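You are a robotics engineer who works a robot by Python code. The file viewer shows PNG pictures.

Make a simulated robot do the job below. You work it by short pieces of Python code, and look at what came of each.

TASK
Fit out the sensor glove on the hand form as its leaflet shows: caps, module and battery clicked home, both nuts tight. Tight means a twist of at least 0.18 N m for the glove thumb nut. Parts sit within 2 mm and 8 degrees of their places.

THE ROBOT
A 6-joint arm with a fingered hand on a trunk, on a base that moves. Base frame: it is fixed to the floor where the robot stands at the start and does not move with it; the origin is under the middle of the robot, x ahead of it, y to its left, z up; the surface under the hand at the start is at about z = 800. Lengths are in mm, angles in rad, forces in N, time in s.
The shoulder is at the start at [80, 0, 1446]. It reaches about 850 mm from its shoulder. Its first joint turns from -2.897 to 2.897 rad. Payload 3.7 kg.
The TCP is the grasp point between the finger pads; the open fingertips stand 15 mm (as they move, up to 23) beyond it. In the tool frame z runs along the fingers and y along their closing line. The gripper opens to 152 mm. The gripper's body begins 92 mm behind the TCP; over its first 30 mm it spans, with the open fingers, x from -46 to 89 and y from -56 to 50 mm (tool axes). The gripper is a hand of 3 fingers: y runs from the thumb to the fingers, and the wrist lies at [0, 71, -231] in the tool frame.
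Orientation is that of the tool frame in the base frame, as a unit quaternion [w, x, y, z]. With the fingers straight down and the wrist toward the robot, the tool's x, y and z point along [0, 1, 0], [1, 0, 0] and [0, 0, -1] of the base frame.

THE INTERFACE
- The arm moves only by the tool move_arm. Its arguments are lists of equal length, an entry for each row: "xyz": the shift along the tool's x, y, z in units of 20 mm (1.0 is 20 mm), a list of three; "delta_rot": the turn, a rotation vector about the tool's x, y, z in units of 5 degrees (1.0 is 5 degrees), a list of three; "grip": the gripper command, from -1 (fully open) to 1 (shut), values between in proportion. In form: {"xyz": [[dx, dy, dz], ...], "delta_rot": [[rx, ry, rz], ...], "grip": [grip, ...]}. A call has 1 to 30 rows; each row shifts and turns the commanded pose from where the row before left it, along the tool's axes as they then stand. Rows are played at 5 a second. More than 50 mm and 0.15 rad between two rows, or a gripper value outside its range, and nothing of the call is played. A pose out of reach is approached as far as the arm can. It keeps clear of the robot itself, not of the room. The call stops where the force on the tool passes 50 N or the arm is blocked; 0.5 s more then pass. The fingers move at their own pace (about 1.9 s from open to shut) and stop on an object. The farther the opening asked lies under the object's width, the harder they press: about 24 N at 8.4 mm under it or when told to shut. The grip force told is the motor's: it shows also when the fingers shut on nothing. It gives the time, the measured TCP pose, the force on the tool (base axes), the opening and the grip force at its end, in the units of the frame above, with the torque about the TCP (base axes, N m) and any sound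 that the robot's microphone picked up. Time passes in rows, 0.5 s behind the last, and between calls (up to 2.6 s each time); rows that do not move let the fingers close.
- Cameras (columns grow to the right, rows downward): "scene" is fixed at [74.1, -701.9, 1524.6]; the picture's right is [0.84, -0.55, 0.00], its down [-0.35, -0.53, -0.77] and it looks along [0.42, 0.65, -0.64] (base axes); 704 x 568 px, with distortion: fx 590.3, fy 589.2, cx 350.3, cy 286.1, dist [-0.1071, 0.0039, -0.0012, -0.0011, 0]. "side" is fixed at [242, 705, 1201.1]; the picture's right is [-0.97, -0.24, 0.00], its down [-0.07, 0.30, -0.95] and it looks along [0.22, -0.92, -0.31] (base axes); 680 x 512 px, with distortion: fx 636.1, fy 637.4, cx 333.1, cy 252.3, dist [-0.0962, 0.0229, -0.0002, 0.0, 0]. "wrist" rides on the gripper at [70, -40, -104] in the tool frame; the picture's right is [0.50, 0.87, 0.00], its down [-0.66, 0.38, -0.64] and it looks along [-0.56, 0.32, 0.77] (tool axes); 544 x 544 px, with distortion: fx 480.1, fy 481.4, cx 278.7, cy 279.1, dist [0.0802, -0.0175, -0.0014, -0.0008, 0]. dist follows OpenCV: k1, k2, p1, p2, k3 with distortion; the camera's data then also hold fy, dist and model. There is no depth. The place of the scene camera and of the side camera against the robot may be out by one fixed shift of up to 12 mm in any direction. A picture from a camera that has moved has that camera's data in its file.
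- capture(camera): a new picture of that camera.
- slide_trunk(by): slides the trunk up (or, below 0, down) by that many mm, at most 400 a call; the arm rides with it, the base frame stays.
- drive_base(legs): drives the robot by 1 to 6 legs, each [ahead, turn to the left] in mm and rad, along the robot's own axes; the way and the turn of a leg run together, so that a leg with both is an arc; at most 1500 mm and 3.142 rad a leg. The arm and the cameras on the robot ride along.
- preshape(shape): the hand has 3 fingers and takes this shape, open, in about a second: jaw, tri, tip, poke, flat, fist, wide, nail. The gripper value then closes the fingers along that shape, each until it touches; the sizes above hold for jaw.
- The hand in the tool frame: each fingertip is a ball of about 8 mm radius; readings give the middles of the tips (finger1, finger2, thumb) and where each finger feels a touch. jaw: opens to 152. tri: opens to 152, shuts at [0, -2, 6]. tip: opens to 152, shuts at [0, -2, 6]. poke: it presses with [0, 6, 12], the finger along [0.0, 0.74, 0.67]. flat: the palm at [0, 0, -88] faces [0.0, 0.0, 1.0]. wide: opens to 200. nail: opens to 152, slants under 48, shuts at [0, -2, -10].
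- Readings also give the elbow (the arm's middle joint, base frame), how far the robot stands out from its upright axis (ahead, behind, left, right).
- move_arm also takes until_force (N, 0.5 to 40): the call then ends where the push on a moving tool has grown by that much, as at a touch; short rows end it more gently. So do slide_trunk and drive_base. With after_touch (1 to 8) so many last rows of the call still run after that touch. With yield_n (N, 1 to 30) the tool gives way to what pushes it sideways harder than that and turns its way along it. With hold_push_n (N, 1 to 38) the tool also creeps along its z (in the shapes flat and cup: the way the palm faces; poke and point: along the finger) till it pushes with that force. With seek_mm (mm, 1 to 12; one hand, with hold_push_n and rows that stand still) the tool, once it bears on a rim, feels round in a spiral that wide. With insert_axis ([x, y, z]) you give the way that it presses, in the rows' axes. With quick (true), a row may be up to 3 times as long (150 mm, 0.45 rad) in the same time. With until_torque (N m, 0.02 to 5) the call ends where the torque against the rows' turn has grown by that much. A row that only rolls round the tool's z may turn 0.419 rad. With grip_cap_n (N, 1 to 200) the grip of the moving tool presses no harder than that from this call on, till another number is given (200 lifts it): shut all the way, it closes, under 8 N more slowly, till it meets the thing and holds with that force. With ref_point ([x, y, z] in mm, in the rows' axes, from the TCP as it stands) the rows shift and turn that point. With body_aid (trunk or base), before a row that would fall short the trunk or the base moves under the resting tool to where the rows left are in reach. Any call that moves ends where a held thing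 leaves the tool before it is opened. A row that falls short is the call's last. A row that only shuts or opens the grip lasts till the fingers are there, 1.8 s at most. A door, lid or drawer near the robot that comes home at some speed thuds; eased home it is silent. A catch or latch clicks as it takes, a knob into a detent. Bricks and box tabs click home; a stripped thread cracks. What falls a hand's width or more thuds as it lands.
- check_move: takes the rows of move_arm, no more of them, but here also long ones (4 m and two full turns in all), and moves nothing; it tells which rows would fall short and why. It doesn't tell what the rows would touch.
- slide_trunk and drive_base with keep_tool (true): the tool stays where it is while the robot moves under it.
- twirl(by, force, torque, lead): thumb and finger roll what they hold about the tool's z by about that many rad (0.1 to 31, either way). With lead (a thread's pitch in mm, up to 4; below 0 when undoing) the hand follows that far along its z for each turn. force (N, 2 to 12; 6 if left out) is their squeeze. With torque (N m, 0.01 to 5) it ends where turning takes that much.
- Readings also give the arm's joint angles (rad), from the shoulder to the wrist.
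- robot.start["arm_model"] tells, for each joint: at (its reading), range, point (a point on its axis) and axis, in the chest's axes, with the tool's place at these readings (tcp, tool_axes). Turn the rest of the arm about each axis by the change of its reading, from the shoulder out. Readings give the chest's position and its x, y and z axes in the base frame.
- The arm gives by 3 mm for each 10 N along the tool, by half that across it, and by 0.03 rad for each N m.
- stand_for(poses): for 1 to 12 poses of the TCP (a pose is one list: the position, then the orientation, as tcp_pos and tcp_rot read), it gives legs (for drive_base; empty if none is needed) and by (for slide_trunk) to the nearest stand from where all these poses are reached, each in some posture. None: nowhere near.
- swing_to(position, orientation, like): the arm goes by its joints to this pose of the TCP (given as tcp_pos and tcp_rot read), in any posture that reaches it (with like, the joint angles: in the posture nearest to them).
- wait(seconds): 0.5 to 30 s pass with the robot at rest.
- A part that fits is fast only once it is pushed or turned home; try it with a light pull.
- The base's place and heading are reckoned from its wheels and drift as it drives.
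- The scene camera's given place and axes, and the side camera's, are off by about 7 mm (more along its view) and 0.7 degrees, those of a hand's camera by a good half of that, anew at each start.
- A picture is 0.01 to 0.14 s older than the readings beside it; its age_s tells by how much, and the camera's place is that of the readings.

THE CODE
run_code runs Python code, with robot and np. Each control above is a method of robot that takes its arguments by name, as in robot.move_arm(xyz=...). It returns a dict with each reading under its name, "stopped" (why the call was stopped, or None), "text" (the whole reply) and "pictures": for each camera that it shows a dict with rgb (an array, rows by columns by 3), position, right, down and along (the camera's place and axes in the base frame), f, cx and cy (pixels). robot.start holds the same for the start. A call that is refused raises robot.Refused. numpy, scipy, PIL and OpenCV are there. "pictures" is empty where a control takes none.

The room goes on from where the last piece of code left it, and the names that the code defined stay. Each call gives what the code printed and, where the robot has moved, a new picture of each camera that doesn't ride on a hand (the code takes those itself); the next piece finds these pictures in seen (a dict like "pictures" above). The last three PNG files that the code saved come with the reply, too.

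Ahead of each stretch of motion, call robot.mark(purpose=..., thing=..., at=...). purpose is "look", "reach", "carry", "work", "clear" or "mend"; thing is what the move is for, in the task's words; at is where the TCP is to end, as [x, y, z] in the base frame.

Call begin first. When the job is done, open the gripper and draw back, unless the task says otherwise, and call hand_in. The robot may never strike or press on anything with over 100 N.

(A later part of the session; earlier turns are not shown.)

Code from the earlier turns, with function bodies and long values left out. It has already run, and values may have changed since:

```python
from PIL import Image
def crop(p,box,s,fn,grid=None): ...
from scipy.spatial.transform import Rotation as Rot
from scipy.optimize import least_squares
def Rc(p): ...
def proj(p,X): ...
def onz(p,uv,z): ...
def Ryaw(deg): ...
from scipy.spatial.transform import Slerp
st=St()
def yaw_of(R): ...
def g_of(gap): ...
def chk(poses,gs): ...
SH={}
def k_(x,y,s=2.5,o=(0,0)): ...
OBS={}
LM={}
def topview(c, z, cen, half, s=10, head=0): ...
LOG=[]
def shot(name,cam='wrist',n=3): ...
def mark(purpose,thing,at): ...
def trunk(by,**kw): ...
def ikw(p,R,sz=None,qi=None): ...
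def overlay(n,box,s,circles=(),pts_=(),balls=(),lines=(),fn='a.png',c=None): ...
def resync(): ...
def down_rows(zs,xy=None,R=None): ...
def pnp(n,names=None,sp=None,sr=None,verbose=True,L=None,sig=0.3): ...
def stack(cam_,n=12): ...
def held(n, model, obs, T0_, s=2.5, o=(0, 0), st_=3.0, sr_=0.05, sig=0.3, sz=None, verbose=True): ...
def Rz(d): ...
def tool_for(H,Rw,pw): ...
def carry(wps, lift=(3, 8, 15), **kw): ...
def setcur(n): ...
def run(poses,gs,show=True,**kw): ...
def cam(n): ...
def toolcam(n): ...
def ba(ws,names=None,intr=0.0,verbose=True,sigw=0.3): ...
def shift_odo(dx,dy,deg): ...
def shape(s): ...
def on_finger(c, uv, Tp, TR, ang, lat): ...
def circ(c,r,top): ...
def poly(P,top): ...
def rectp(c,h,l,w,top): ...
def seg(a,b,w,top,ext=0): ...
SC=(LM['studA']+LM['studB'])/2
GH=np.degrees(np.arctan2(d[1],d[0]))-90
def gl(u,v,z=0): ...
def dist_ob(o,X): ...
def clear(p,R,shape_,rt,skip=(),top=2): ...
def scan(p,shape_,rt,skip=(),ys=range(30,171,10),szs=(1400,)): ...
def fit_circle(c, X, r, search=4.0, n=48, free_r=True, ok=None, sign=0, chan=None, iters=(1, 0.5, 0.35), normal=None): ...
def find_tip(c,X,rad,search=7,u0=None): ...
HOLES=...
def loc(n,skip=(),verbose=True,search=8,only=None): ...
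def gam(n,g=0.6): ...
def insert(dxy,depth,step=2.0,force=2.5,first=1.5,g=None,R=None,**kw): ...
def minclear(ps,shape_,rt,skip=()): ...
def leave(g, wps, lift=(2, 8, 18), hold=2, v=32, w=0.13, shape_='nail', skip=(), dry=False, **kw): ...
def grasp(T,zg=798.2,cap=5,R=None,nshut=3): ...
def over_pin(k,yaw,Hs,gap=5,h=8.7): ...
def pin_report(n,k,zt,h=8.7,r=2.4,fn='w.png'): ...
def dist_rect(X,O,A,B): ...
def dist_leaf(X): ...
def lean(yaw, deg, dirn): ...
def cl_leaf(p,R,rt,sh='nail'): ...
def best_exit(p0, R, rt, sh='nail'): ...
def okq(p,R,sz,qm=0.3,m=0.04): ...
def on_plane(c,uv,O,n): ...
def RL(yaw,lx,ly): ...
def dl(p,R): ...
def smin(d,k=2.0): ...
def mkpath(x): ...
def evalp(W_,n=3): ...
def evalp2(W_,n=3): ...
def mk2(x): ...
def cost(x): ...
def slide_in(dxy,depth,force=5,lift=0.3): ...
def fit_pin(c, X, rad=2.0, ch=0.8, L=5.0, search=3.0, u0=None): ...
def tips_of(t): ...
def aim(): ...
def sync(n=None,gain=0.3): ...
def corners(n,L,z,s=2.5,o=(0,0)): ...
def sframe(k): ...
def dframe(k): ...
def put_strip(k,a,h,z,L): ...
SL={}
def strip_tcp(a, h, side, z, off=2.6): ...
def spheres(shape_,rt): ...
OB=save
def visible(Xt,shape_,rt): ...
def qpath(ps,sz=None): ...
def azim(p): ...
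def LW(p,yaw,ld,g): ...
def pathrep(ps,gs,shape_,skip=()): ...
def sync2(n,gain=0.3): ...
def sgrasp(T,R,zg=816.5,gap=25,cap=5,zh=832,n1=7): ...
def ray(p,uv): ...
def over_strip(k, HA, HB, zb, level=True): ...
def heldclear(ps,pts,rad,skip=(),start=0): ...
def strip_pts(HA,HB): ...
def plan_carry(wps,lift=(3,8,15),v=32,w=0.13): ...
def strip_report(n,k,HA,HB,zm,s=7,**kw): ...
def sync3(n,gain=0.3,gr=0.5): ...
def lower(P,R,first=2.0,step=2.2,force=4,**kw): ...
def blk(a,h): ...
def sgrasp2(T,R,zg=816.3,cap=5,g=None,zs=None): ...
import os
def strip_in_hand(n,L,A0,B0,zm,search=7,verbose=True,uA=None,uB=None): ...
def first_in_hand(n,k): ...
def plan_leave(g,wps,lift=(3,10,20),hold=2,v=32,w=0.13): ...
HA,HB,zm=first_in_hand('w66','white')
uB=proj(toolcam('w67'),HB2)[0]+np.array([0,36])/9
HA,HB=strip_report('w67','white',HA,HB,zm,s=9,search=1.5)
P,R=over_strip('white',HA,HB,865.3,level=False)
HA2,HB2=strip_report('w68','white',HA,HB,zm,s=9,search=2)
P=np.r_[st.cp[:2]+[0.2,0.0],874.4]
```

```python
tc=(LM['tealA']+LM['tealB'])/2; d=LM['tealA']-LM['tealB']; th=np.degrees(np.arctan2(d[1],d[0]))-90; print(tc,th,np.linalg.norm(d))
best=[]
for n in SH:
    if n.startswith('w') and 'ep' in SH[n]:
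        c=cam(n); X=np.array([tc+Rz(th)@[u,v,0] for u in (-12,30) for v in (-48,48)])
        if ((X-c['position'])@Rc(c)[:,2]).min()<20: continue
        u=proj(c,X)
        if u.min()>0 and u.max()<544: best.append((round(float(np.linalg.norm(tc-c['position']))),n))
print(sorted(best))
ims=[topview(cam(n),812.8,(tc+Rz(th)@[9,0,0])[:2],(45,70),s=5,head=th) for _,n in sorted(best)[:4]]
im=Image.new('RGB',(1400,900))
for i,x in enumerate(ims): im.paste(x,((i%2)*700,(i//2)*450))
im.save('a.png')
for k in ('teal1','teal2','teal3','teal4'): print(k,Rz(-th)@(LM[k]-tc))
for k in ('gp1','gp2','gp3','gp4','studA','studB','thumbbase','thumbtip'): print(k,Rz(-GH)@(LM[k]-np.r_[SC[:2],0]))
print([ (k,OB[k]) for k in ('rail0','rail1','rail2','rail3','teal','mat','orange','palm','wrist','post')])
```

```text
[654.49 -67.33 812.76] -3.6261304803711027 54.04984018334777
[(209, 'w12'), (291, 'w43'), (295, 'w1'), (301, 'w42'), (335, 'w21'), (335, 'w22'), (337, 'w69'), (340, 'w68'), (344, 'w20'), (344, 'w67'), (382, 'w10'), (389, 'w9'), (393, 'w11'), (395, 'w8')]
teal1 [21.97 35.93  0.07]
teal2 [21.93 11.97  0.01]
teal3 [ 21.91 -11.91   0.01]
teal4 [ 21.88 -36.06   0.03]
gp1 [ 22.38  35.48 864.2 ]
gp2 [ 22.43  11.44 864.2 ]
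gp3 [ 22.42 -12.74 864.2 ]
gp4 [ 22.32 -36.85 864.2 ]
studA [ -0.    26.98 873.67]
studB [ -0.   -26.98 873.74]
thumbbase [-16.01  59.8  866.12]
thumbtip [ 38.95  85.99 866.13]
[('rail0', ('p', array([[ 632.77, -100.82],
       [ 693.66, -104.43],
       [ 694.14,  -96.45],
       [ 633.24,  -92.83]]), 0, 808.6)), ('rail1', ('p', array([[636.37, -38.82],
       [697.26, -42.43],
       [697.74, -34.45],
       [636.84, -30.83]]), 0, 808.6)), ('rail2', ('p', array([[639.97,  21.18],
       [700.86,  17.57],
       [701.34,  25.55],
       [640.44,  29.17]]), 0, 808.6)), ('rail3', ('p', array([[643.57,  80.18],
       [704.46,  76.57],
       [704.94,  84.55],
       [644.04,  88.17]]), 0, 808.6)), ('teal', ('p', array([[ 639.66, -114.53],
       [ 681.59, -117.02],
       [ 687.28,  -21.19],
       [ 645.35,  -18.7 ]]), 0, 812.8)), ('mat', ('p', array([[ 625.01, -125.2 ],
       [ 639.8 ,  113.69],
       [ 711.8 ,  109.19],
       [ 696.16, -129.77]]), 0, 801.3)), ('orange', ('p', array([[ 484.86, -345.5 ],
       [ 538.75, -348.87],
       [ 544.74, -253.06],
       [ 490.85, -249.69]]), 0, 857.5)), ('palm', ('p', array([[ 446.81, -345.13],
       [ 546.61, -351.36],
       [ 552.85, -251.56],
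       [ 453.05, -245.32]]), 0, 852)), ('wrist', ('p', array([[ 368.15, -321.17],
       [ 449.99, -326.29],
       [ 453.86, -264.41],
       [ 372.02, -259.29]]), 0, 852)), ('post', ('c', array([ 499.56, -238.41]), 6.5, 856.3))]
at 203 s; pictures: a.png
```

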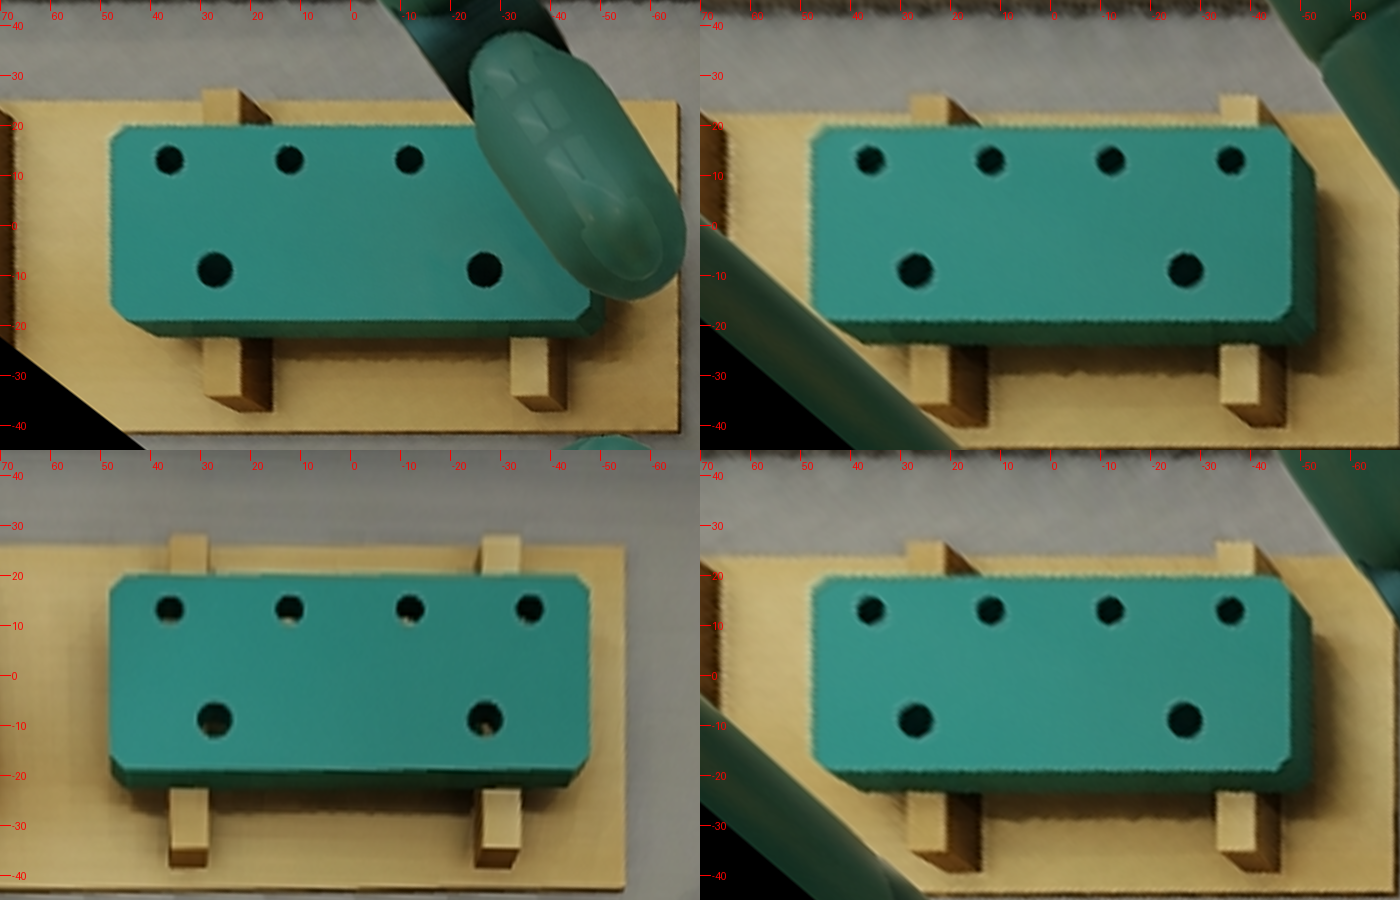

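```python
TH=th; TC=tc.copy()
def tl(u,v,z): return np.r_[(TC+Rz(TH)@[u,v,0])[:2],z]
szs=(1380,1400,1420,1440,1460,1478)
def rq(p,R): return ''.join('Y' if okq(np.array(p,float),R,s) else '.' for s in szs)
print('teal pick',rq(tl(-2.3,0,818.6),lean(TH+120,2,TH)),'place',rq(gl(-2.3,0,872),lean(GH+120,2,GH)),rq(gl(-2.3,0,905),lean(GH+120,2,GH)))
for k,z in (('nut1',817),('nut2',817),('cap1',816),('cap2',816),('cap3',816),('cap4',816),('cap5',816),('cap6',816),('studA',890),('studB',890),('f1',880),('f2',880),('f4',880),('thumbtip',880),('thumbbase',880)):
    print(k,round(azim(LM[k])),[(y,rq(np.r_[LM[k][:2],z],Ryaw(y))) for y in (40,60,80,100,120,140)])
ims=[topview(cam(n),857,gl(-95,0)[:2],(70,45),s=6,head=GH) for n in ('w8','w11','s11')]
im=Image.new('RGB',(1620,840))
for i,x in enumerate(ims): im.paste(x,(i*540,0))
im.save('a.png')
```

```text
teal pick YYYYYY place YYYYYY YYYYYY
nut1 -10 [(40, '....YY'), (60, '..YYYY'), (80, 'YYYYYY'), (100, 'YYYYYY'), (120, 'YYYYYY'), (140, 'YYYYYY')]
nut2 41 [(40, '.....Y'), (60, '.....Y'), (80, '....YY'), (100, '...YYY'), (120, 'YYYYYY'), (140, 'YYYYYY')]
cap1 11 [(40, '...YY.'), (60, '..YYYY'), (80, 'YYYYYY'), (100, 'YYYYYY'), (120, 'YYYYYY'), (140, 'YYYYYY')]
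cap2 5 [(40, '...YY.'), (60, '..YYYY'), (80, 'YYYYYY'), (100, 'YYYYYY'), (120, 'YYYYYY'), (140, 'YYYYYY')]
cap3 1 [(40, '......'), (60, '....YY'), (80, '.YYYYY'), (100, 'YYYYYY'), (120, 'YYYYYY'), (140, 'YYYYYY')]
cap4 42 [(40, '......'), (60, '......'), (80, '......'), (100, '....YY'), (120, '.YYYYY'), (140, 'YYYYYY')]
cap5 52 [(40, '......'), (60, '......'), (80, '.....Y'), (100, '....YY'), (120, '..YYYY'), (140, 'YYYYYY')]
cap6 -22 [(40, '......'), (60, 'Y.....'), (80, 'YYY...'), (100, 'YYYY..'), (120, 'YYYYY.'), (140, 'YYYYYY')]
studA -30 [(40, '.....Y'), (60, '..YYYY'), (80, 'YYYYYY'), (100, 'YYYYYY'), (120, 'YYYYYY'), (140, 'YYYYYY')]
studB -38 [(40, '...YYY'), (60, 'YYYYYY'), (80, 'YYYYYY'), (100, 'YYYYYY'), (120, 'YYYYYY'), (140, '......')]
f1 -22 [(40, '...YYY'), (60, 'YYYYYY'), (80, 'YYYYYY'), (100, 'YYYYYY'), (120, 'YYYYYY'), (140, 'YYYYYY')]
f2 -24 [(40, '..YYYY'), (60, 'YYYYYY'), (80, 'YYYYYY'), (100, 'YYYYYY'), (120, 'YYYYYY'), (140, 'YYYYYY')]
f4 -32 [(40, '.YYYYY'), (60, 'YYYYYY'), (80, 'YYYYYY'), (100, 'YYYYYY'), (120, 'YYYYYY'), (140, '.YYYYY')]
thumbtip -17 [(40, '......'), (60, '...YYY'), (80, 'YYYYYY'), (100, 'YYYYYY'), (120, 'YYYYYY'), (140, 'YYYYYY')]
thumbbase -25 [(40, '......'), (60, '..YYYY'), (80, 'YYYYYY'), (100, 'YYYYYY'), (120, 'YYYYYY'), (140, 'YYYYYY')]
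at 203 s; pictures: a.png
```

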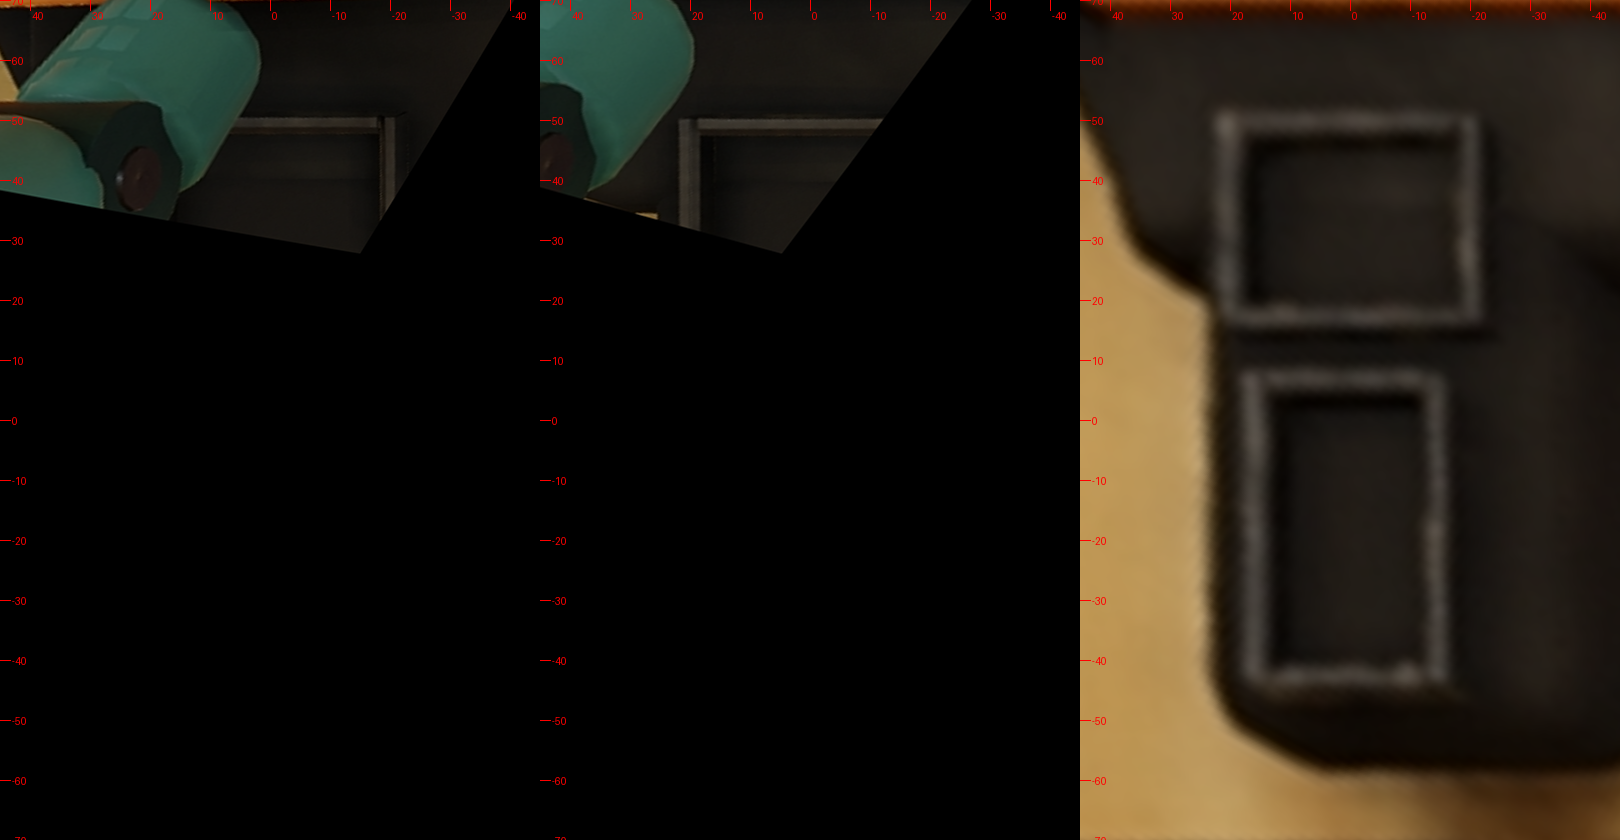

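```python
def sph3(rs,shape_='jaw'):
    return np.r_[np.concatenate([spheres(shape_,r)[7*i:7*i+7] for i,r in enumerate(rs)]),spheres(shape_,rs[0])[21:]]
def clear3(p,R,rs,skip=(),top=3):
    sp=sph3(rs); X=np.array(p)+sp[:,:3]@R.T
    out=[(float((dist_ob(o,X)-sp[:,3]).min()),k) for k,o in OB.items() if k not in skip]
    out.append((float((dist_leaf(X)-sp[:,3]).min()),'leaflet'))
    return [(round(a,1),k) for a,k in sorted(out)[:top]]
OB['pk1']=rectp(np.r_[SC[:2],0],GH,(-79.5,-44.5),(-21.7,21.7),858); OB['pk2']=rectp(np.r_[SC[:2],0],GH,(-139,-86),(-16.5,16.5),858)
OB['teal']=rectp(TC,TH,(-10,29),(-48,48),812.8)
Rt=lean(TH+120,2,TH); Tt=tl(-2.3,-0.4,818.4)
for r_ in (70,66,60,52): print(r_,clear3(Tt,Rt,(r_,max(r_,63),max(r_,63)),top=6))
sync3('w69'); g=g_of(23); g2=g_of(122)
wps=[((540,-195,903),Ryaw(113),g_of(60)),((635,-85,868),Rt,g2),(np.r_[Tt[:2],848],Rt,g2)]
p0,R0,g0=st.cp.copy(),st.cR.copy(),st.g
ps,gs=plan_leave(g,wps,lift=(3,10,19),v=28); gs=np.r_[[g]*5,np.interp(np.arange(1,len(ps)-4),[0,len(ps)-7],[g,g2])]
a_r,h_r,L_r=dframe('white'); put_strip('white',a_r,h_r,857.5,L_r)
cl=[clear(p,R,'jaw',8+38*(1-g_),top=1)[0] for (p,R),g_ in zip(ps,gs)]; print(cl); t=chk(ps,gs).split('\n')[0]; print(t)
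if t.startswith('every') and min(cl[4:])[0]>5:
    mark('reach','teal plate',ps[-1][0])
    r=run(ps,gs)
    shot('w70'); loc('w70')
    overlay('w70',(0,0,544,544),2,circles=[(LM[k],HOLES[k]) for k in HOLES if k.startswith('teal')],balls=[(tl(29,54.3,811.5),8),(tl(29,-54.3,811.5),8),(tl(-17,0,811.5),8)],fn='a.png')
```

```text
70 [(-0.1, 'mat'), (1.5, 'cap1'), (4.4, 'teal'), (7.2, 'cap2'), (11.4, 'rail2'), (16.3, 'rail1')]
66 [(-0.1, 'mat'), (0.1, 'cap1'), (0.5, 'teal'), (4.8, 'cap2'), (12.9, 'rail1'), (13.6, 'rail2')]
60 [(-2.3, 'teal'), (-0.4, 'cap1'), (-0.0, 'mat'), (2.2, 'cap2'), (10.3, 'rail1'), (12.0, 'rail0')]
52 [(-2.3, 'teal'), (-0.0, 'mat'), (1.3, 'cap2'), (1.9, 'cap1'), (10.3, 'rail1'), (12.0, 'rail0')]
seen-aim [-0.63 -0.12  0.19]
[(1.6, 'b_white'), (1.6, 'b_white'), (2.0, 'b_white'), (5.3, 'b_white'), (12.3, 'b_white'), (15.5, 'b_white'), (23.3, 'b_white'), (21.2, 'pin_thumbtip'), (30.5, 'pin_thumbtip'), (49.1, 'sptt'), (55.5, 'batt'), (47.1, 'batt'), (37.2, 'teal'), (25.6, 'teal'), (20.9, 'teal')]
every row is in reach
t 207.2 p [651.71 -66.98 849.22] yaw 116.43 tilt [0.04 1.89] | rd-cmd [-0.35  0.6   0.3 ] fk-cmd [-0.56  0.62  2.13] dR [-0.09 -0.11  0.07]
   F [-0.3, -0.8, 0.2] M [-0.01, -0.01, 0.02] gap 117.8 ff 0.1 stop None q [-0.981, 0.407, 0.0, 0.922, -0.707, -1.285, -1.58] trunk 1477.8
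   tips [[60.0, 35.2, 6.2], [-59.3, 33.5, 6.0], [-0.5, -69.1, 5.8]]
w70 pose [650.97 -67.34 848.82] yaw 116.29 d [-0.75 -0.36 -0.39] [ 0.07  0.03 -0.14] | ep-cmd [-1.2   0.25  0.82] rms 0.18 []
   used ['tealA', 'tealB', 'teal1', 'teal2', 'teal3', 'teal4']
at 207 s; pictures: scene, side, a.png
```

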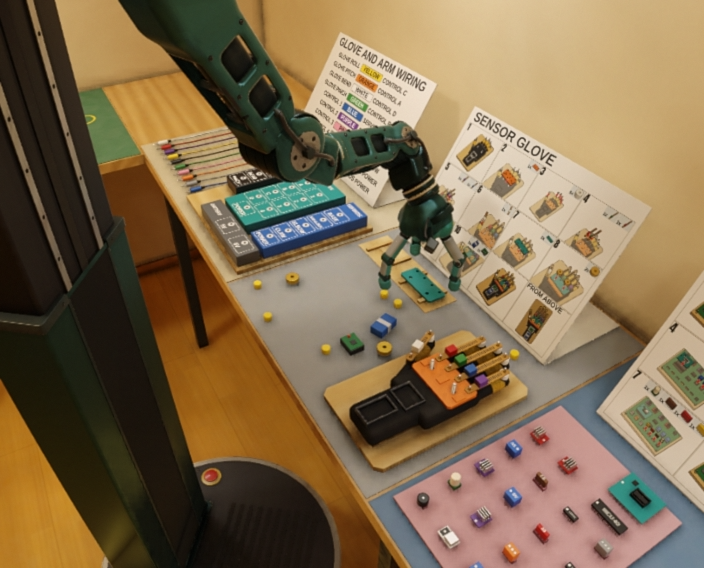

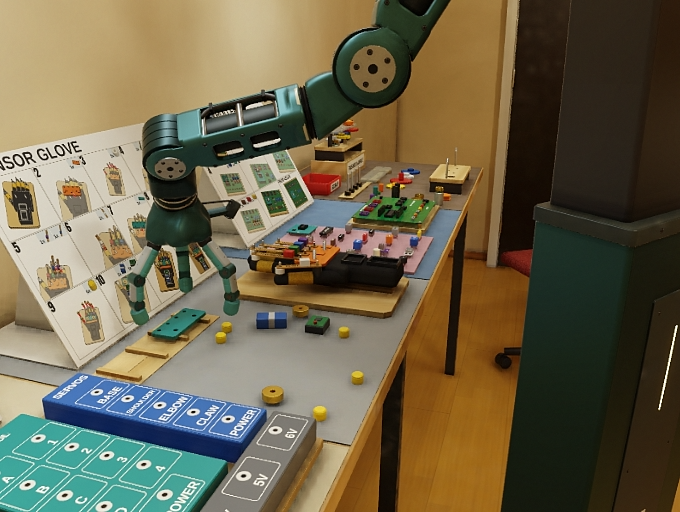

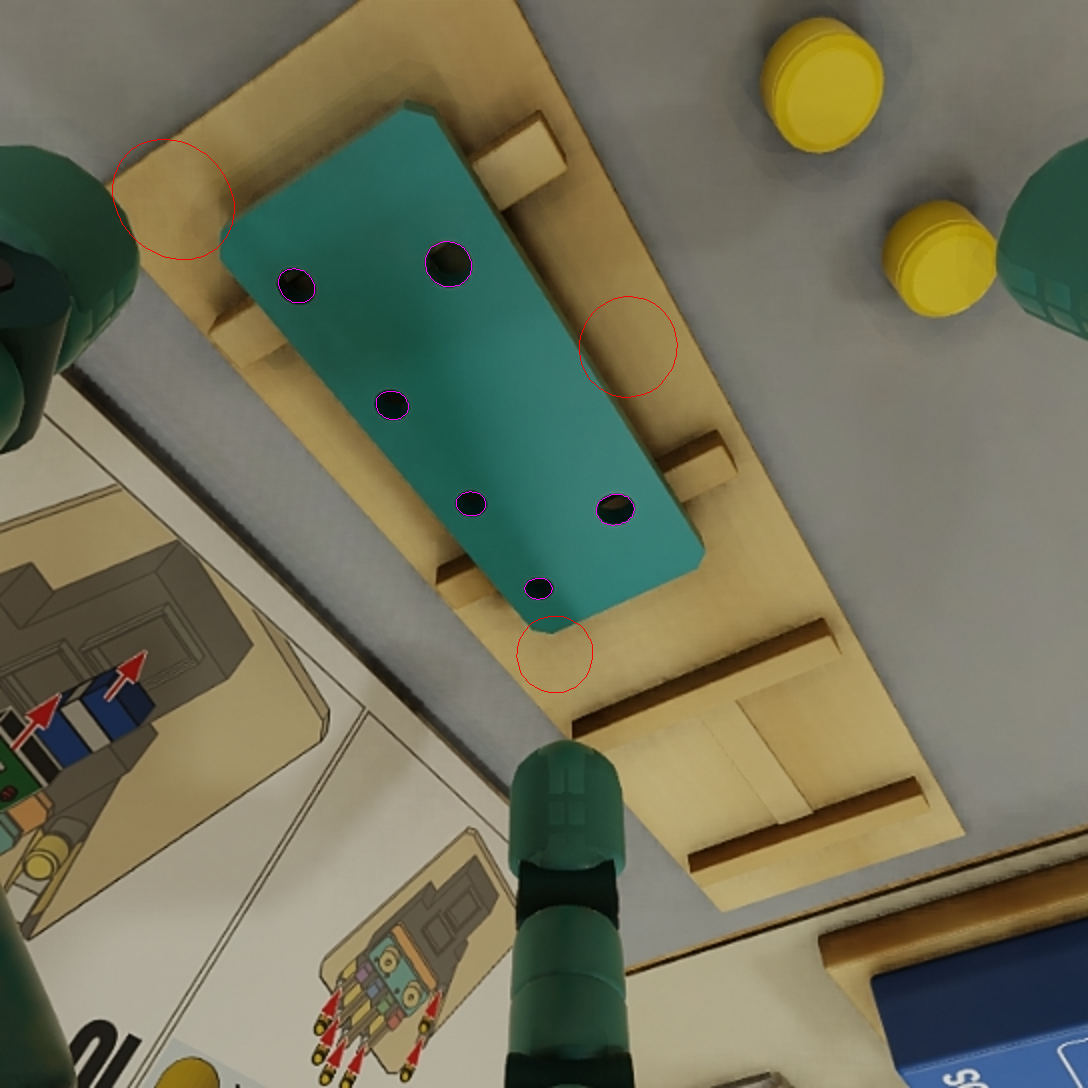

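```python
sync3('w70')
Tt=tl(-3.2,-0.9,818.3)
print([clear3(Tt,Rt,(r_,max(r_,63),max(r_,63)),top=4) for r_ in (69,60,54)])
ps=[(np.r_[Tt[:2],z],Rt) for z in (845,839,832,826,821.5,819.2,818.3)]; gs=[st.g]*len(ps)
ps+=[ps[-1]]*6; gs+=[1]*6
mark('reach','teal plate',Tt)
r=run(ps,gs,grip_cap_n=6)
shot('w71'); loc('w71'); crop(SH['w71'],(0,0,544,544),2,'a.png')
```

```text
seen-aim [-1.29 -0.05  0.49]
[[(-0.2, 'mat'), (1.9, 'cap1'), (2.7, 'teal'), (6.8, 'cap2')], [(-2.8, 'teal'), (-0.1, 'mat'), (-0.1, 'cap1'), (2.0, 'cap2')], [(-2.8, 'teal'), (-0.1, 'mat'), (0.7, 'cap2'), (1.1, 'cap1')]]
t 211.2 p [651.79 -66.97 817.25] yaw 116.32 tilt [0.34 1.61] | rd-cmd [ 0.48  1.14 -0.4 ] fk-cmd [ 0.62  0.98 -1.7 ] dR [ 0.21 -0.39 -0.05]
   F [-0.3, 0.0, 3.1] M [0.11, -0.11, 0.03] gap 75.6 ff 0.0 stop None q [-0.979, 0.485, 0.0, 0.653, -0.752, -1.141, -1.443] trunk 1475.4
   tips [[30.6, 18.3, 5.5], [-41.3, 23.4, 6.2], [-0.3, -49.8, 5.8]]
   >> mean force: [0.12, 0.43, 1.49]
   >> touch: [-, [-43.8, 20.1, 13.9], -]
no landmarks
at 211 s; pictures: scene, side, a.png
```

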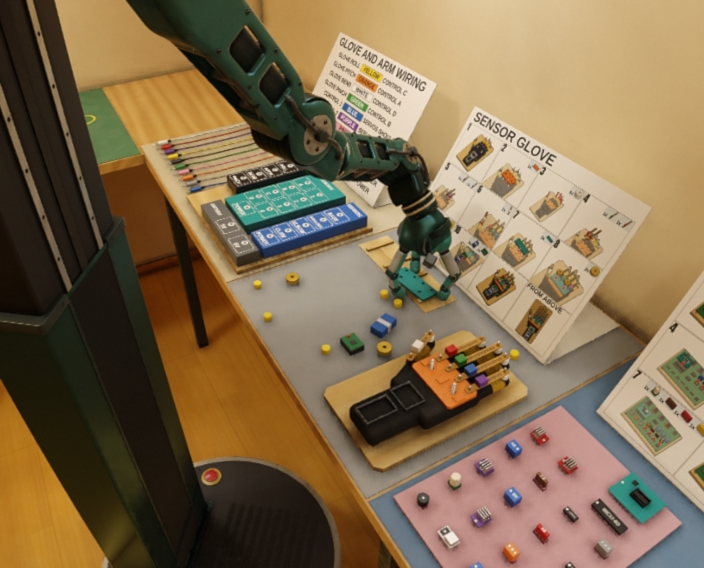

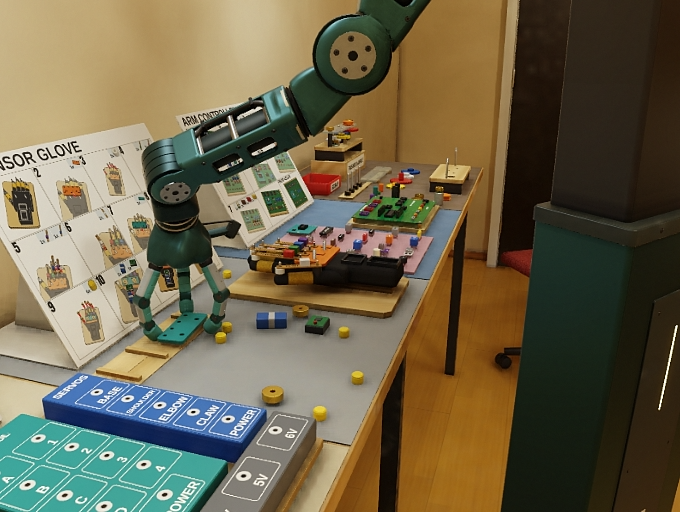

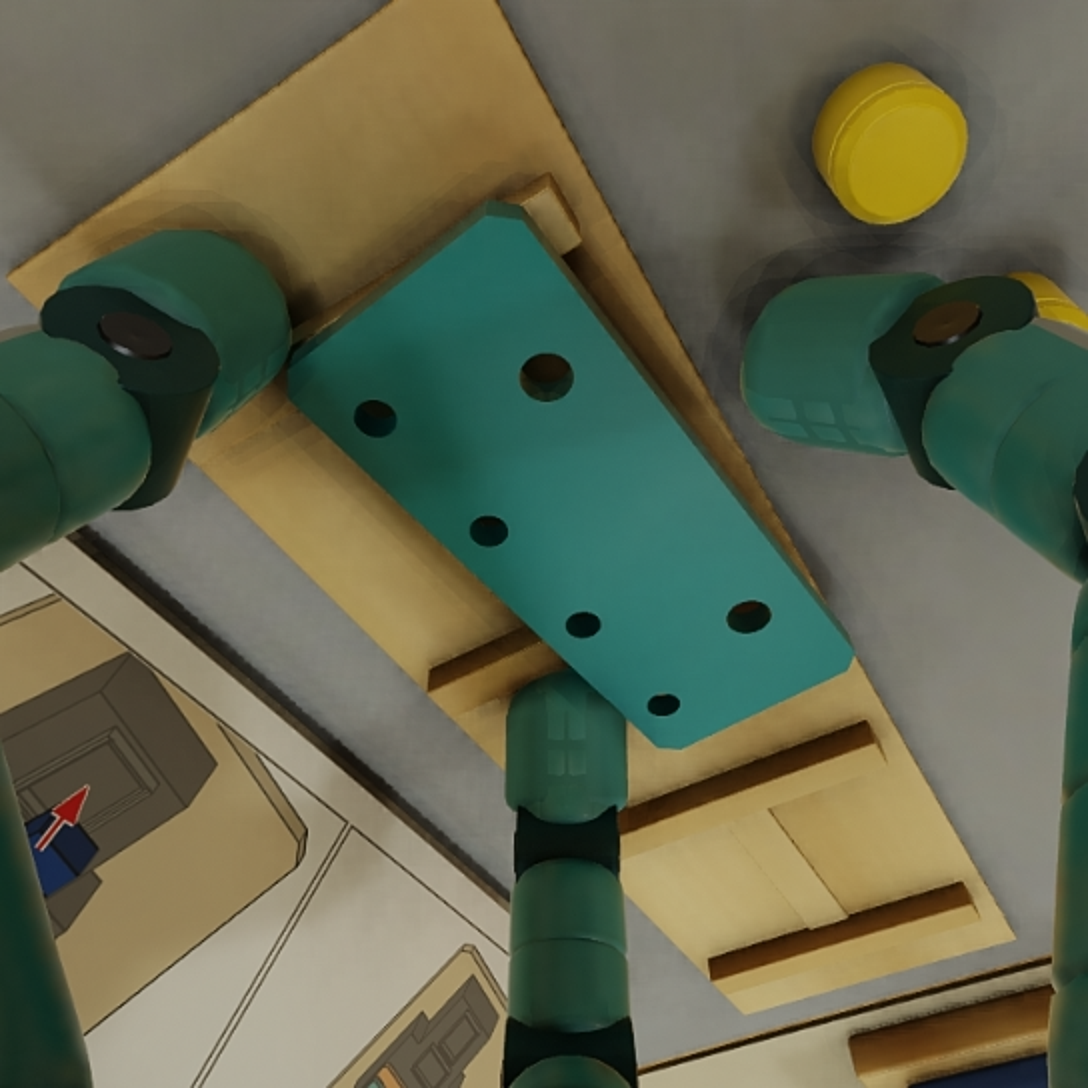

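```python
shot('w72'); crop(SH['w72'],(0,0,544,544),2,'a.png')
shot('d12','side'); crop(SH['d12'],(110,270,270,380),7,'b.png')
print(robot.check_move(xyz=[[0,0,0]],delta_rot=[[0,0,0]],grip=[1])['text'])
```

```text
every row is in reach
fingertips at the last pose, as now bent (base frame): [[613.0, -59.0, 813.0], [676.0, -21.0, 811.0], [672.0, -106.0, 811.0]]
at 211 s; pictures: scene, side, a.png, b.png
```

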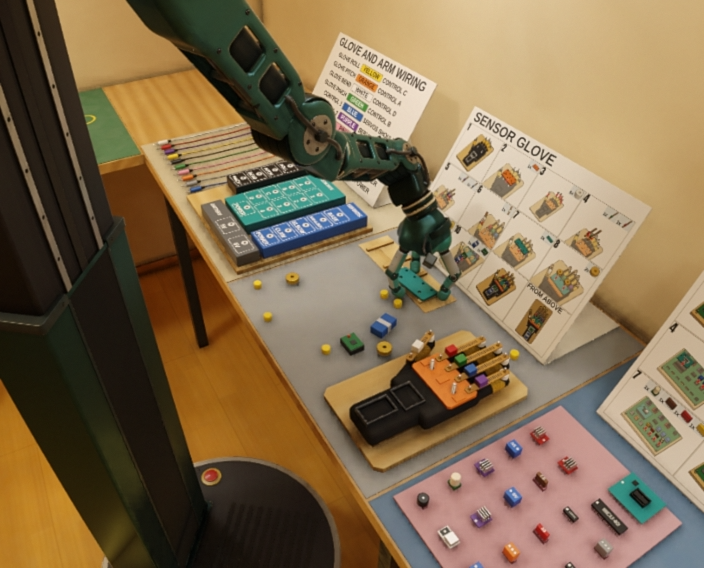

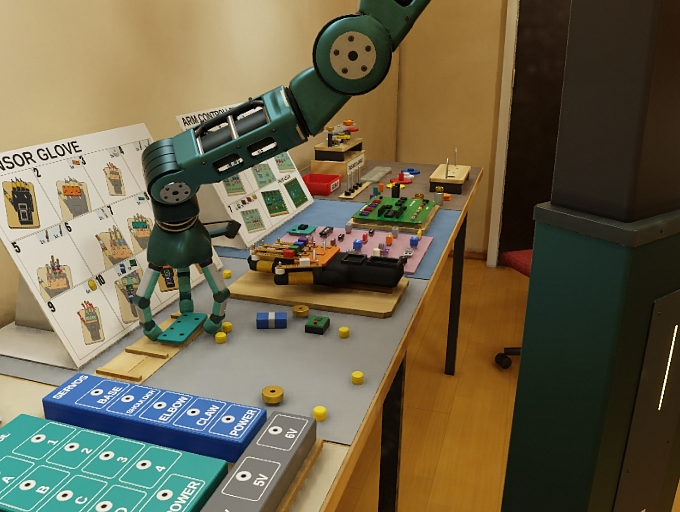

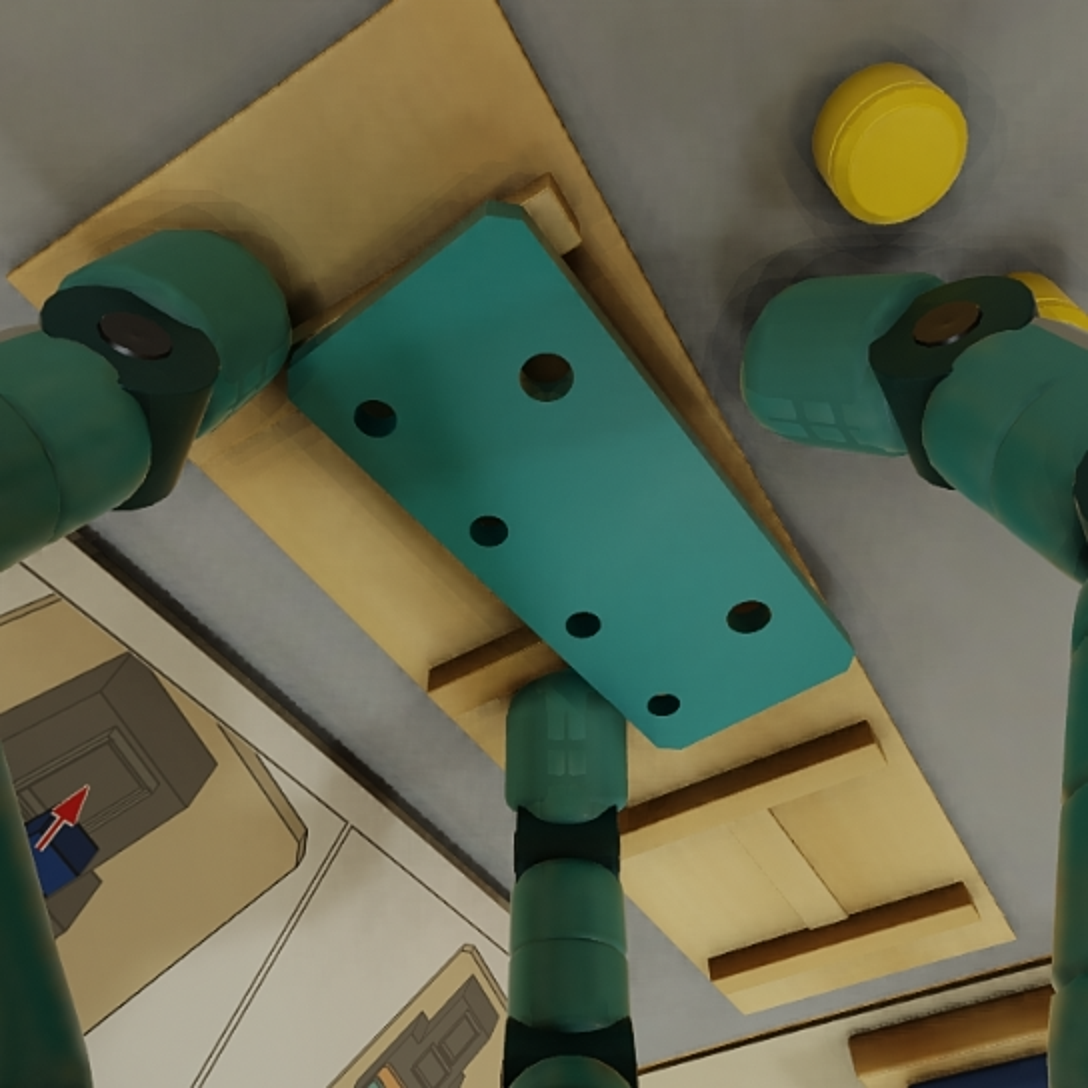

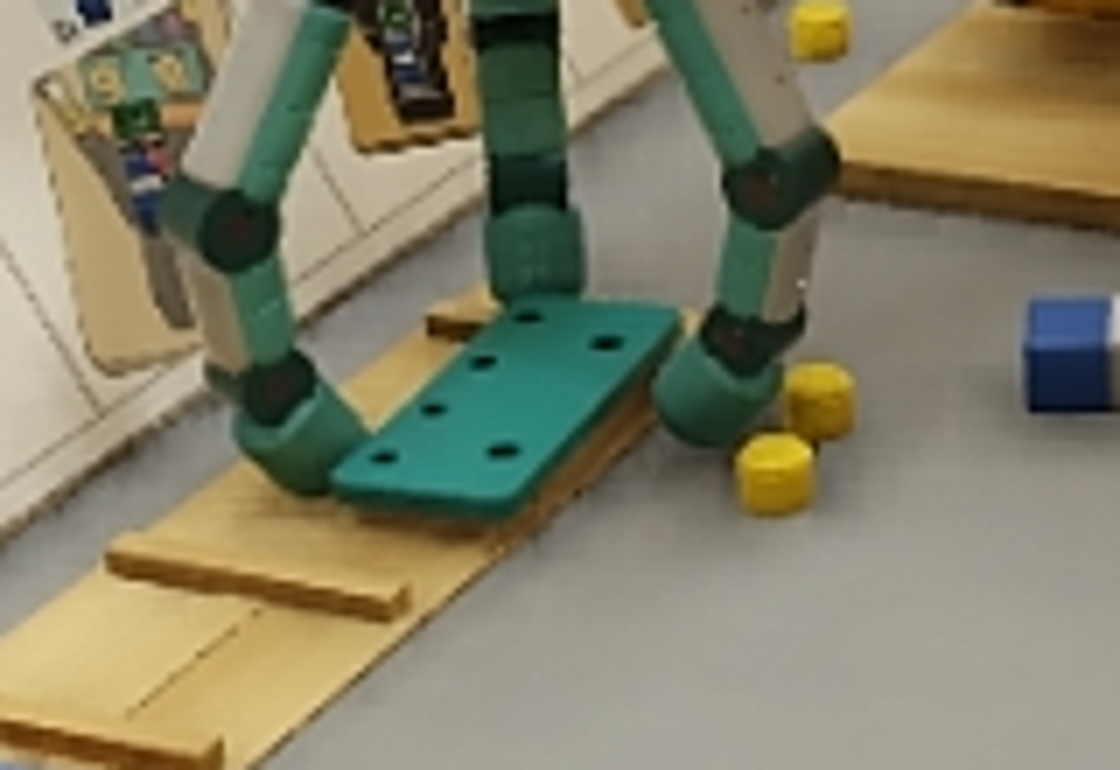

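```python
TM={'tealA':(0,27,0),'tealB':(0,-27,0),'teal1':(22,36,0),'teal2':(22,12,0),'teal3':(22,-12,0),'teal4':(22,-36,0)}
TR={'tealA':3.5,'tealB':3.5,'teal1':2.7,'teal2':2.7,'teal3':2.7,'teal4':2.7}
for k in TM: HOLES.pop(k,None)
def teal_fit(n,guess,z0=None,search=4,verbose=True,sz=None,sr=0.2):
    # guess: dict of pixel guesses (2x picture) or a pose (R,t) in the tool frame; returns the plate's pose in the tool frame
    c=toolcam(n); obs={}
    if isinstance(guess,dict):
        X={k:onz(c,np.array(u)/2-0.25,z0) for k,u in guess.items()}
        ks=list(X); A=np.array([TM[k] for k in ks],float); B=np.array([X[k] for k in ks])
        A1=np.r_[A-A.mean(0),[[0,0,20]]]; B1=np.r_[B-B.mean(0),[[0,0,-20]]]
        R=Rot.align_vectors(B1,A1)[0].as_matrix(); t=B.mean(0)-R@A.mean(0)
    else: R,t=guess
    for it in (search,2):
        obs={}
        for k in TM:
            f=fit_circle(c,R@TM[k]+t,TR[k],search=it,n=40,free_r=False,normal=R)
            if f is not None and f[3]>0.5: obs[k]=f[0]
        ks=list(obs); X=np.array([TM[k] for k in ks],float); U=np.array([obs[k] for k in ks]); R0,t0=R,t
        g=lambda x:(Rot.from_rotvec(x[3:]/50).as_matrix()@R0,t0+x[:3])
        def f(x):
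            R,t=g(x); return np.r_[(proj(c,X@R.T+t)-U).ravel()/0.2,x[2]/(sz or 5),x[3:5]/50/sr]
        r=least_squares(f,np.zeros(6),method='lm'); R,t=g(r.x)
    sd=np.sqrt(np.diag(np.linalg.inv(r.jac.T@r.jac)))
    if verbose: print('teal in hand t',t,'+-',sd[:3],np.degrees(sd[3:]/50),'used',ks,'res',np.abs(proj(c,X@R.T+t)-U).max().round(2))
    return R,t
Hq=teal_fit('w72',{'tealB':(547,377),'tealA':(748,616),'teal4':(375,418),'teal3':(489,531),'teal2':(583,624),'teal1':(663,705)},z0=4.5)
ep,eR=st.p-[0,0,0.6],st.R
Rw,tw=eR@Hq[0],ep+eR@Hq[1]; print('world',tw,Rot.from_matrix(Rw).as_euler('xyz',degrees=True),'in old plate frame',Rz(-TH)@(tw-TC))
for t_ in SH['w72']['tips']: print('tip in plate frame',Hq[0].T@(t_-Hq[1]))
print([ (i,np.round(l[0],1)) for i,l in enumerate(LOG[-3:])])
```

```text
teal in hand t [ 3.74 13.57  6.18] +- [0.27 0.18 0.46] [0.32 0.29 0.09] used ['tealA', 'tealB', 'teal1', 'teal2'] res 0.11
world [642.24 -56.42 810.8 ] [ 0.23 -0.21  2.6 ] in old plate frame [-12.91  10.11  -1.96]
tip in plate frame [-26.45  -6.49   1.49]
tip in plate frame [37.26 27.12 -1.1 ]
tip in plate frame [ 29.2  -56.39  -0.71]
[(0, np.float64(202.9)), (1, np.float64(207.2)), (2, np.float64(211.2))]
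at 211 s; pictures: none, as the robot has not moved
```

```python
a=crop(SH['w70'],(200,30,500,470),2.5,'x.png'); b=crop(SH['w72'],(200,70,520,520),2.5,'x.png'); os.remove('x.png')
im=Image.new('RGB',(1560,1125)); im.paste(a,(0,0)); im.paste(b,(760,0)); im.save('a.png')
print(st.r['text'])
```

```text
time: 211.2
tcp_pos: [649.5, -60.2, 817.9]
tcp_rot: [-0.013, -0.234, 0.972, 0.006]
force: [-0.3, 0.0, 3.1]
mean force: [0.12, 0.43, 1.49]
moment: [0.11, -0.11, 0.03]
finger_gap: 75.6
finger_force: 0.0
shape: tip
fingertips: [[30.6, 18.3, 5.5], [-41.3, 23.4, 6.2], [-0.3, -49.8, 5.8]]
touch: [-, [-43.8, 20.1, 13.9], -]
joint angles: [-0.979, 0.485, 0.0, 0.653, -0.752, -1.141, -1.443]
elbow: [410.3, -61.7, 1188.5]
joints allow a turn about the tool's z of: [0.175, -1.047]
trunk travel left (down, up): [-837.0, 3.0]
robot x, y, heading: [164.8, -61.5, -0.695]
stands out: [451.0, 268.0, 394.0, 304.0]
chest position: [165.4, -62.9, 1475.4]
chest axes: [[0.7666, -0.6421, 0.0004], [0.6421, 0.7666, 0.0003], [-0.0005, 0.0, 1.0]]
at 211 s; pictures: a.png
```

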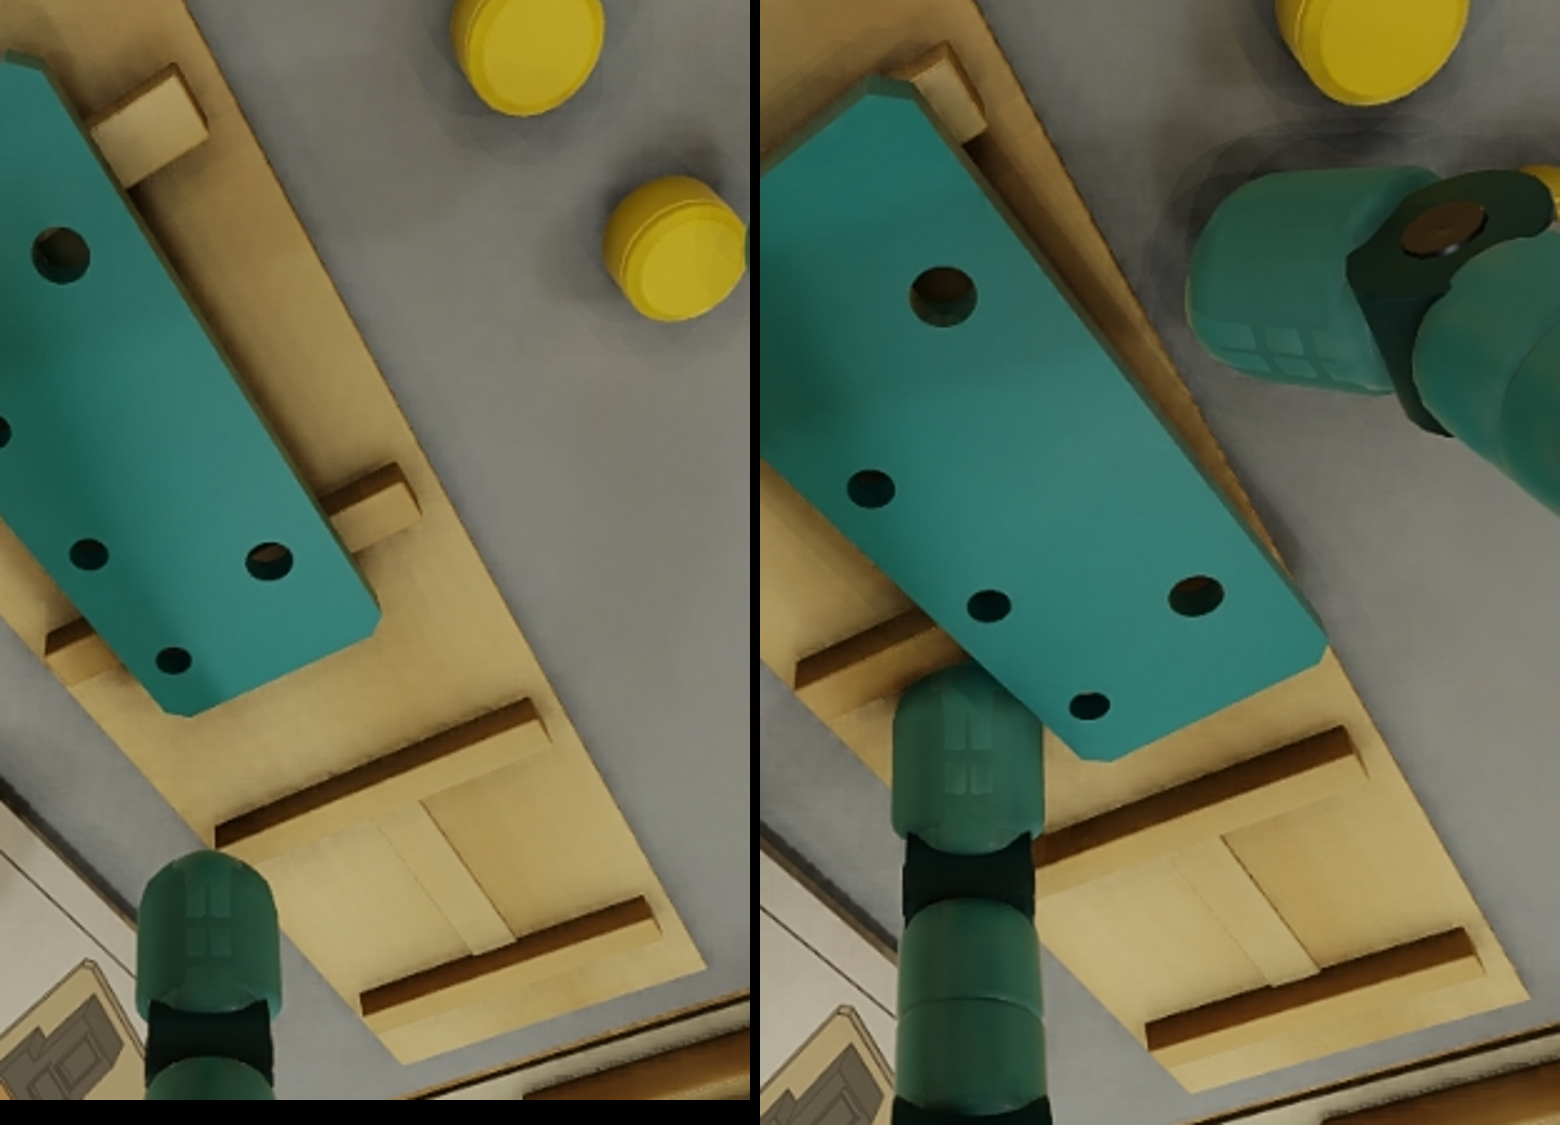

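```python
pp={'r0b':((176,63),(187,42),801.3),'r0t':((208,133),(225,130),808.8),'r2b':((531,698),(585,725),801.3),'r3b':((644,897),(707,928),801.3),'mc1':((706,967),(769,999),801.3),'mc2':((402,1064),(432,1092),801.3),'r1fb':((46,635),(37,662),801.3),'r1ft':((46,655),(36,688),808.8)}
c=cam('w70')
for k,(u0,u1,z) in pp.items():
    LM[k]=onz(c,k_(*u0,2.5,(200,30)),z); OBS.setdefault(k,{})['w72']=tuple(k_(*u1,2.5,(200,70))); print(k,Rz(-TH)@(LM[k]-TC))
f=fit_circle(c,LM['cap2'],5.9,search=4); print(f); LM['cap2t']=f[1]
SH['w72'].pop('ep',None); SH['w72'].pop('eR',None)
f=fit_circle(cam('w72'),LM['cap2t'],f[2],search=8); print(f); OBS.setdefault('cap2t',{})['w72']=tuple(f[0])
pnp('w72',names=list(pp)+['cap2t'],sp=2)
ep,eR=SH['w72']['ep'],SH['w72']['eR']
Rw,tw=eR@Hq[0],ep+eR@Hq[1]; print('world',tw,Rot.from_matrix(Rw).as_euler('xyz',degrees=True))
print('touch world',ep+eR@np.array([-43.8,20.1,13.9]),Rz(-TH)@(ep+eR@np.array([-43.8,20.1,13.9])-TC))
```

```text
r0b [-21.89 -35.63 -11.46]
r0t [-22.14 -28.99  -3.96]
r2b [-22.13  85.09 -11.46]
r3b [-22.01 149.42 -11.46]
mc1 [-25.97 179.52 -11.46]
mc2 [ 45.49 179.24 -11.46]
r1fb [ 41.99  28.46 -11.46]
r1ft [40.4  27.06 -3.96]
(array([414.73,  48.2 ]), array([594.93, -81.52, 809.98]), np.float64(6.061520412783612), np.float64(0.6875))
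(array([453.27,  79.9 ]), array([594.49, -81.66, 809.98]), np.float64(6.523793256981802), np.float64(0.4791666666666667))
w72 pose [651.91 -67.09 818.14] yaw 116.20 d [ 0.12 -0.12  0.89] [-0.06 -0.1  -0.12] | ep-cmd [ 0.67  0.94 -0.16] rms 0.80 [('r0t', [0.4, -1.4]), ('r2b', [0.6, 0.7]), ('r1ft', [0.0, 1.2]), ('cap2t', [-2.2, 0.3])]
world [642.39 -56.53 812.26] [ 0.17 -0.3   2.48]
touch world [681.95 -29.64 803.63] [25.03 39.35 -9.13]
at 211 s; pictures: none, as the robot has not moved
```

```python
OB['mat']=(OB['mat'][0],OB['mat'][1],0,803.0)
TC=np.r_[tw[:2],812.8]; TH=2.5
OB['teal']=rectp(TC,TH,(-10,29),(-48,48),812.8)
Rt=lean(TH+120,1,TH); Tt=tl(-13.2,-4.3,818.8)
for r_ in (74,50,42,36): print(r_,clear3(Tt,Rt,(r_,max(r_,72),max(r_,66)),top=5))
sync3('w72'); g2=g_of(132)
p0,R0=st.cp.copy(),st.cR.copy(); sl=Slerp([0,1],Rot.from_matrix(np.array([R0,Rt])))
ps=[(p0+[0,0,1.5],R0),(p0+[0,0,5],R0),(p0+[0,0,11],R0)]
for t,z in ((0.2,834),(0.6,836),(0.9,835),(1,833)): ps.append((np.r_[p0[:2]*(1-t)+Tt[:2]*t,z],sl(t).as_matrix()))
print(chk(ps,[g2]*len(ps)).split('\n')[0])
mark('mend','teal plate',ps[-1][0])
r=run(ps,[g2]*len(ps))
shot('w73')
c=toolcam('w73'); H0=(st.R.T@Rz(TH),st.R.T@(TC-st.p))
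overlay('w73',(0,0,544,544),2,circles=[(H0[0]@TM[k]+H0[1],TR[k]) for k in TM],c=c,fn='a.png')
Hq=teal_fit('w73',H0,search=6)
```

```text
74 [(-0.9, 'mat'), (2.7, 'rail2'), (3.3, 'teal'), (12.5, 'rail0'), (22.9, 'cap1')]
50 [(-0.8, 'mat'), (1.6, 'teal'), (3.2, 'cap1'), (3.8, 'rail2'), (6.1, 'rail0')]
42 [(-0.8, 'mat'), (-0.6, 'cap1'), (1.6, 'teal'), (3.8, 'rail2'), (4.0, 'cap2')]
36 [(-1.3, 'cap1'), (-0.8, 'mat'), (1.6, 'teal'), (2.3, 'cap2'), (3.8, 'rail2')]
seen-aim [0.25 0.86 0.31]
every row is in reach
t 213.0 p [630.47 -61.28 834.11] yaw 122.39 tilt [-0.01  1.31] | rd-cmd [ 1.29 -0.31  0.5 ] fk-cmd [0.87 0.56 1.71] dR [ 0.03  0.31 -0.11]
   F [-1.2, -0.5, 0.0] M [-0.01, -0.01, 0.01] gap 132.0 ff 0.0 stop None q [-1.009, 0.316, 0.0, 1.009, -0.712, -1.225, -1.63] trunk 1477.1
   tips [[63.9, 36.6, 6.9], [-64.0, 36.6, 6.2], [-0.7, -75.4, 6.4]]
teal in hand t [-13.94  -3.07  21.09] +- [0.26 0.08 0.39] [0.26 0.29 0.11] used ['tealA', 'tealB', 'teal1', 'teal2', 'teal3'] res 0.11
at 213 s; pictures: scene, side, a.png
```

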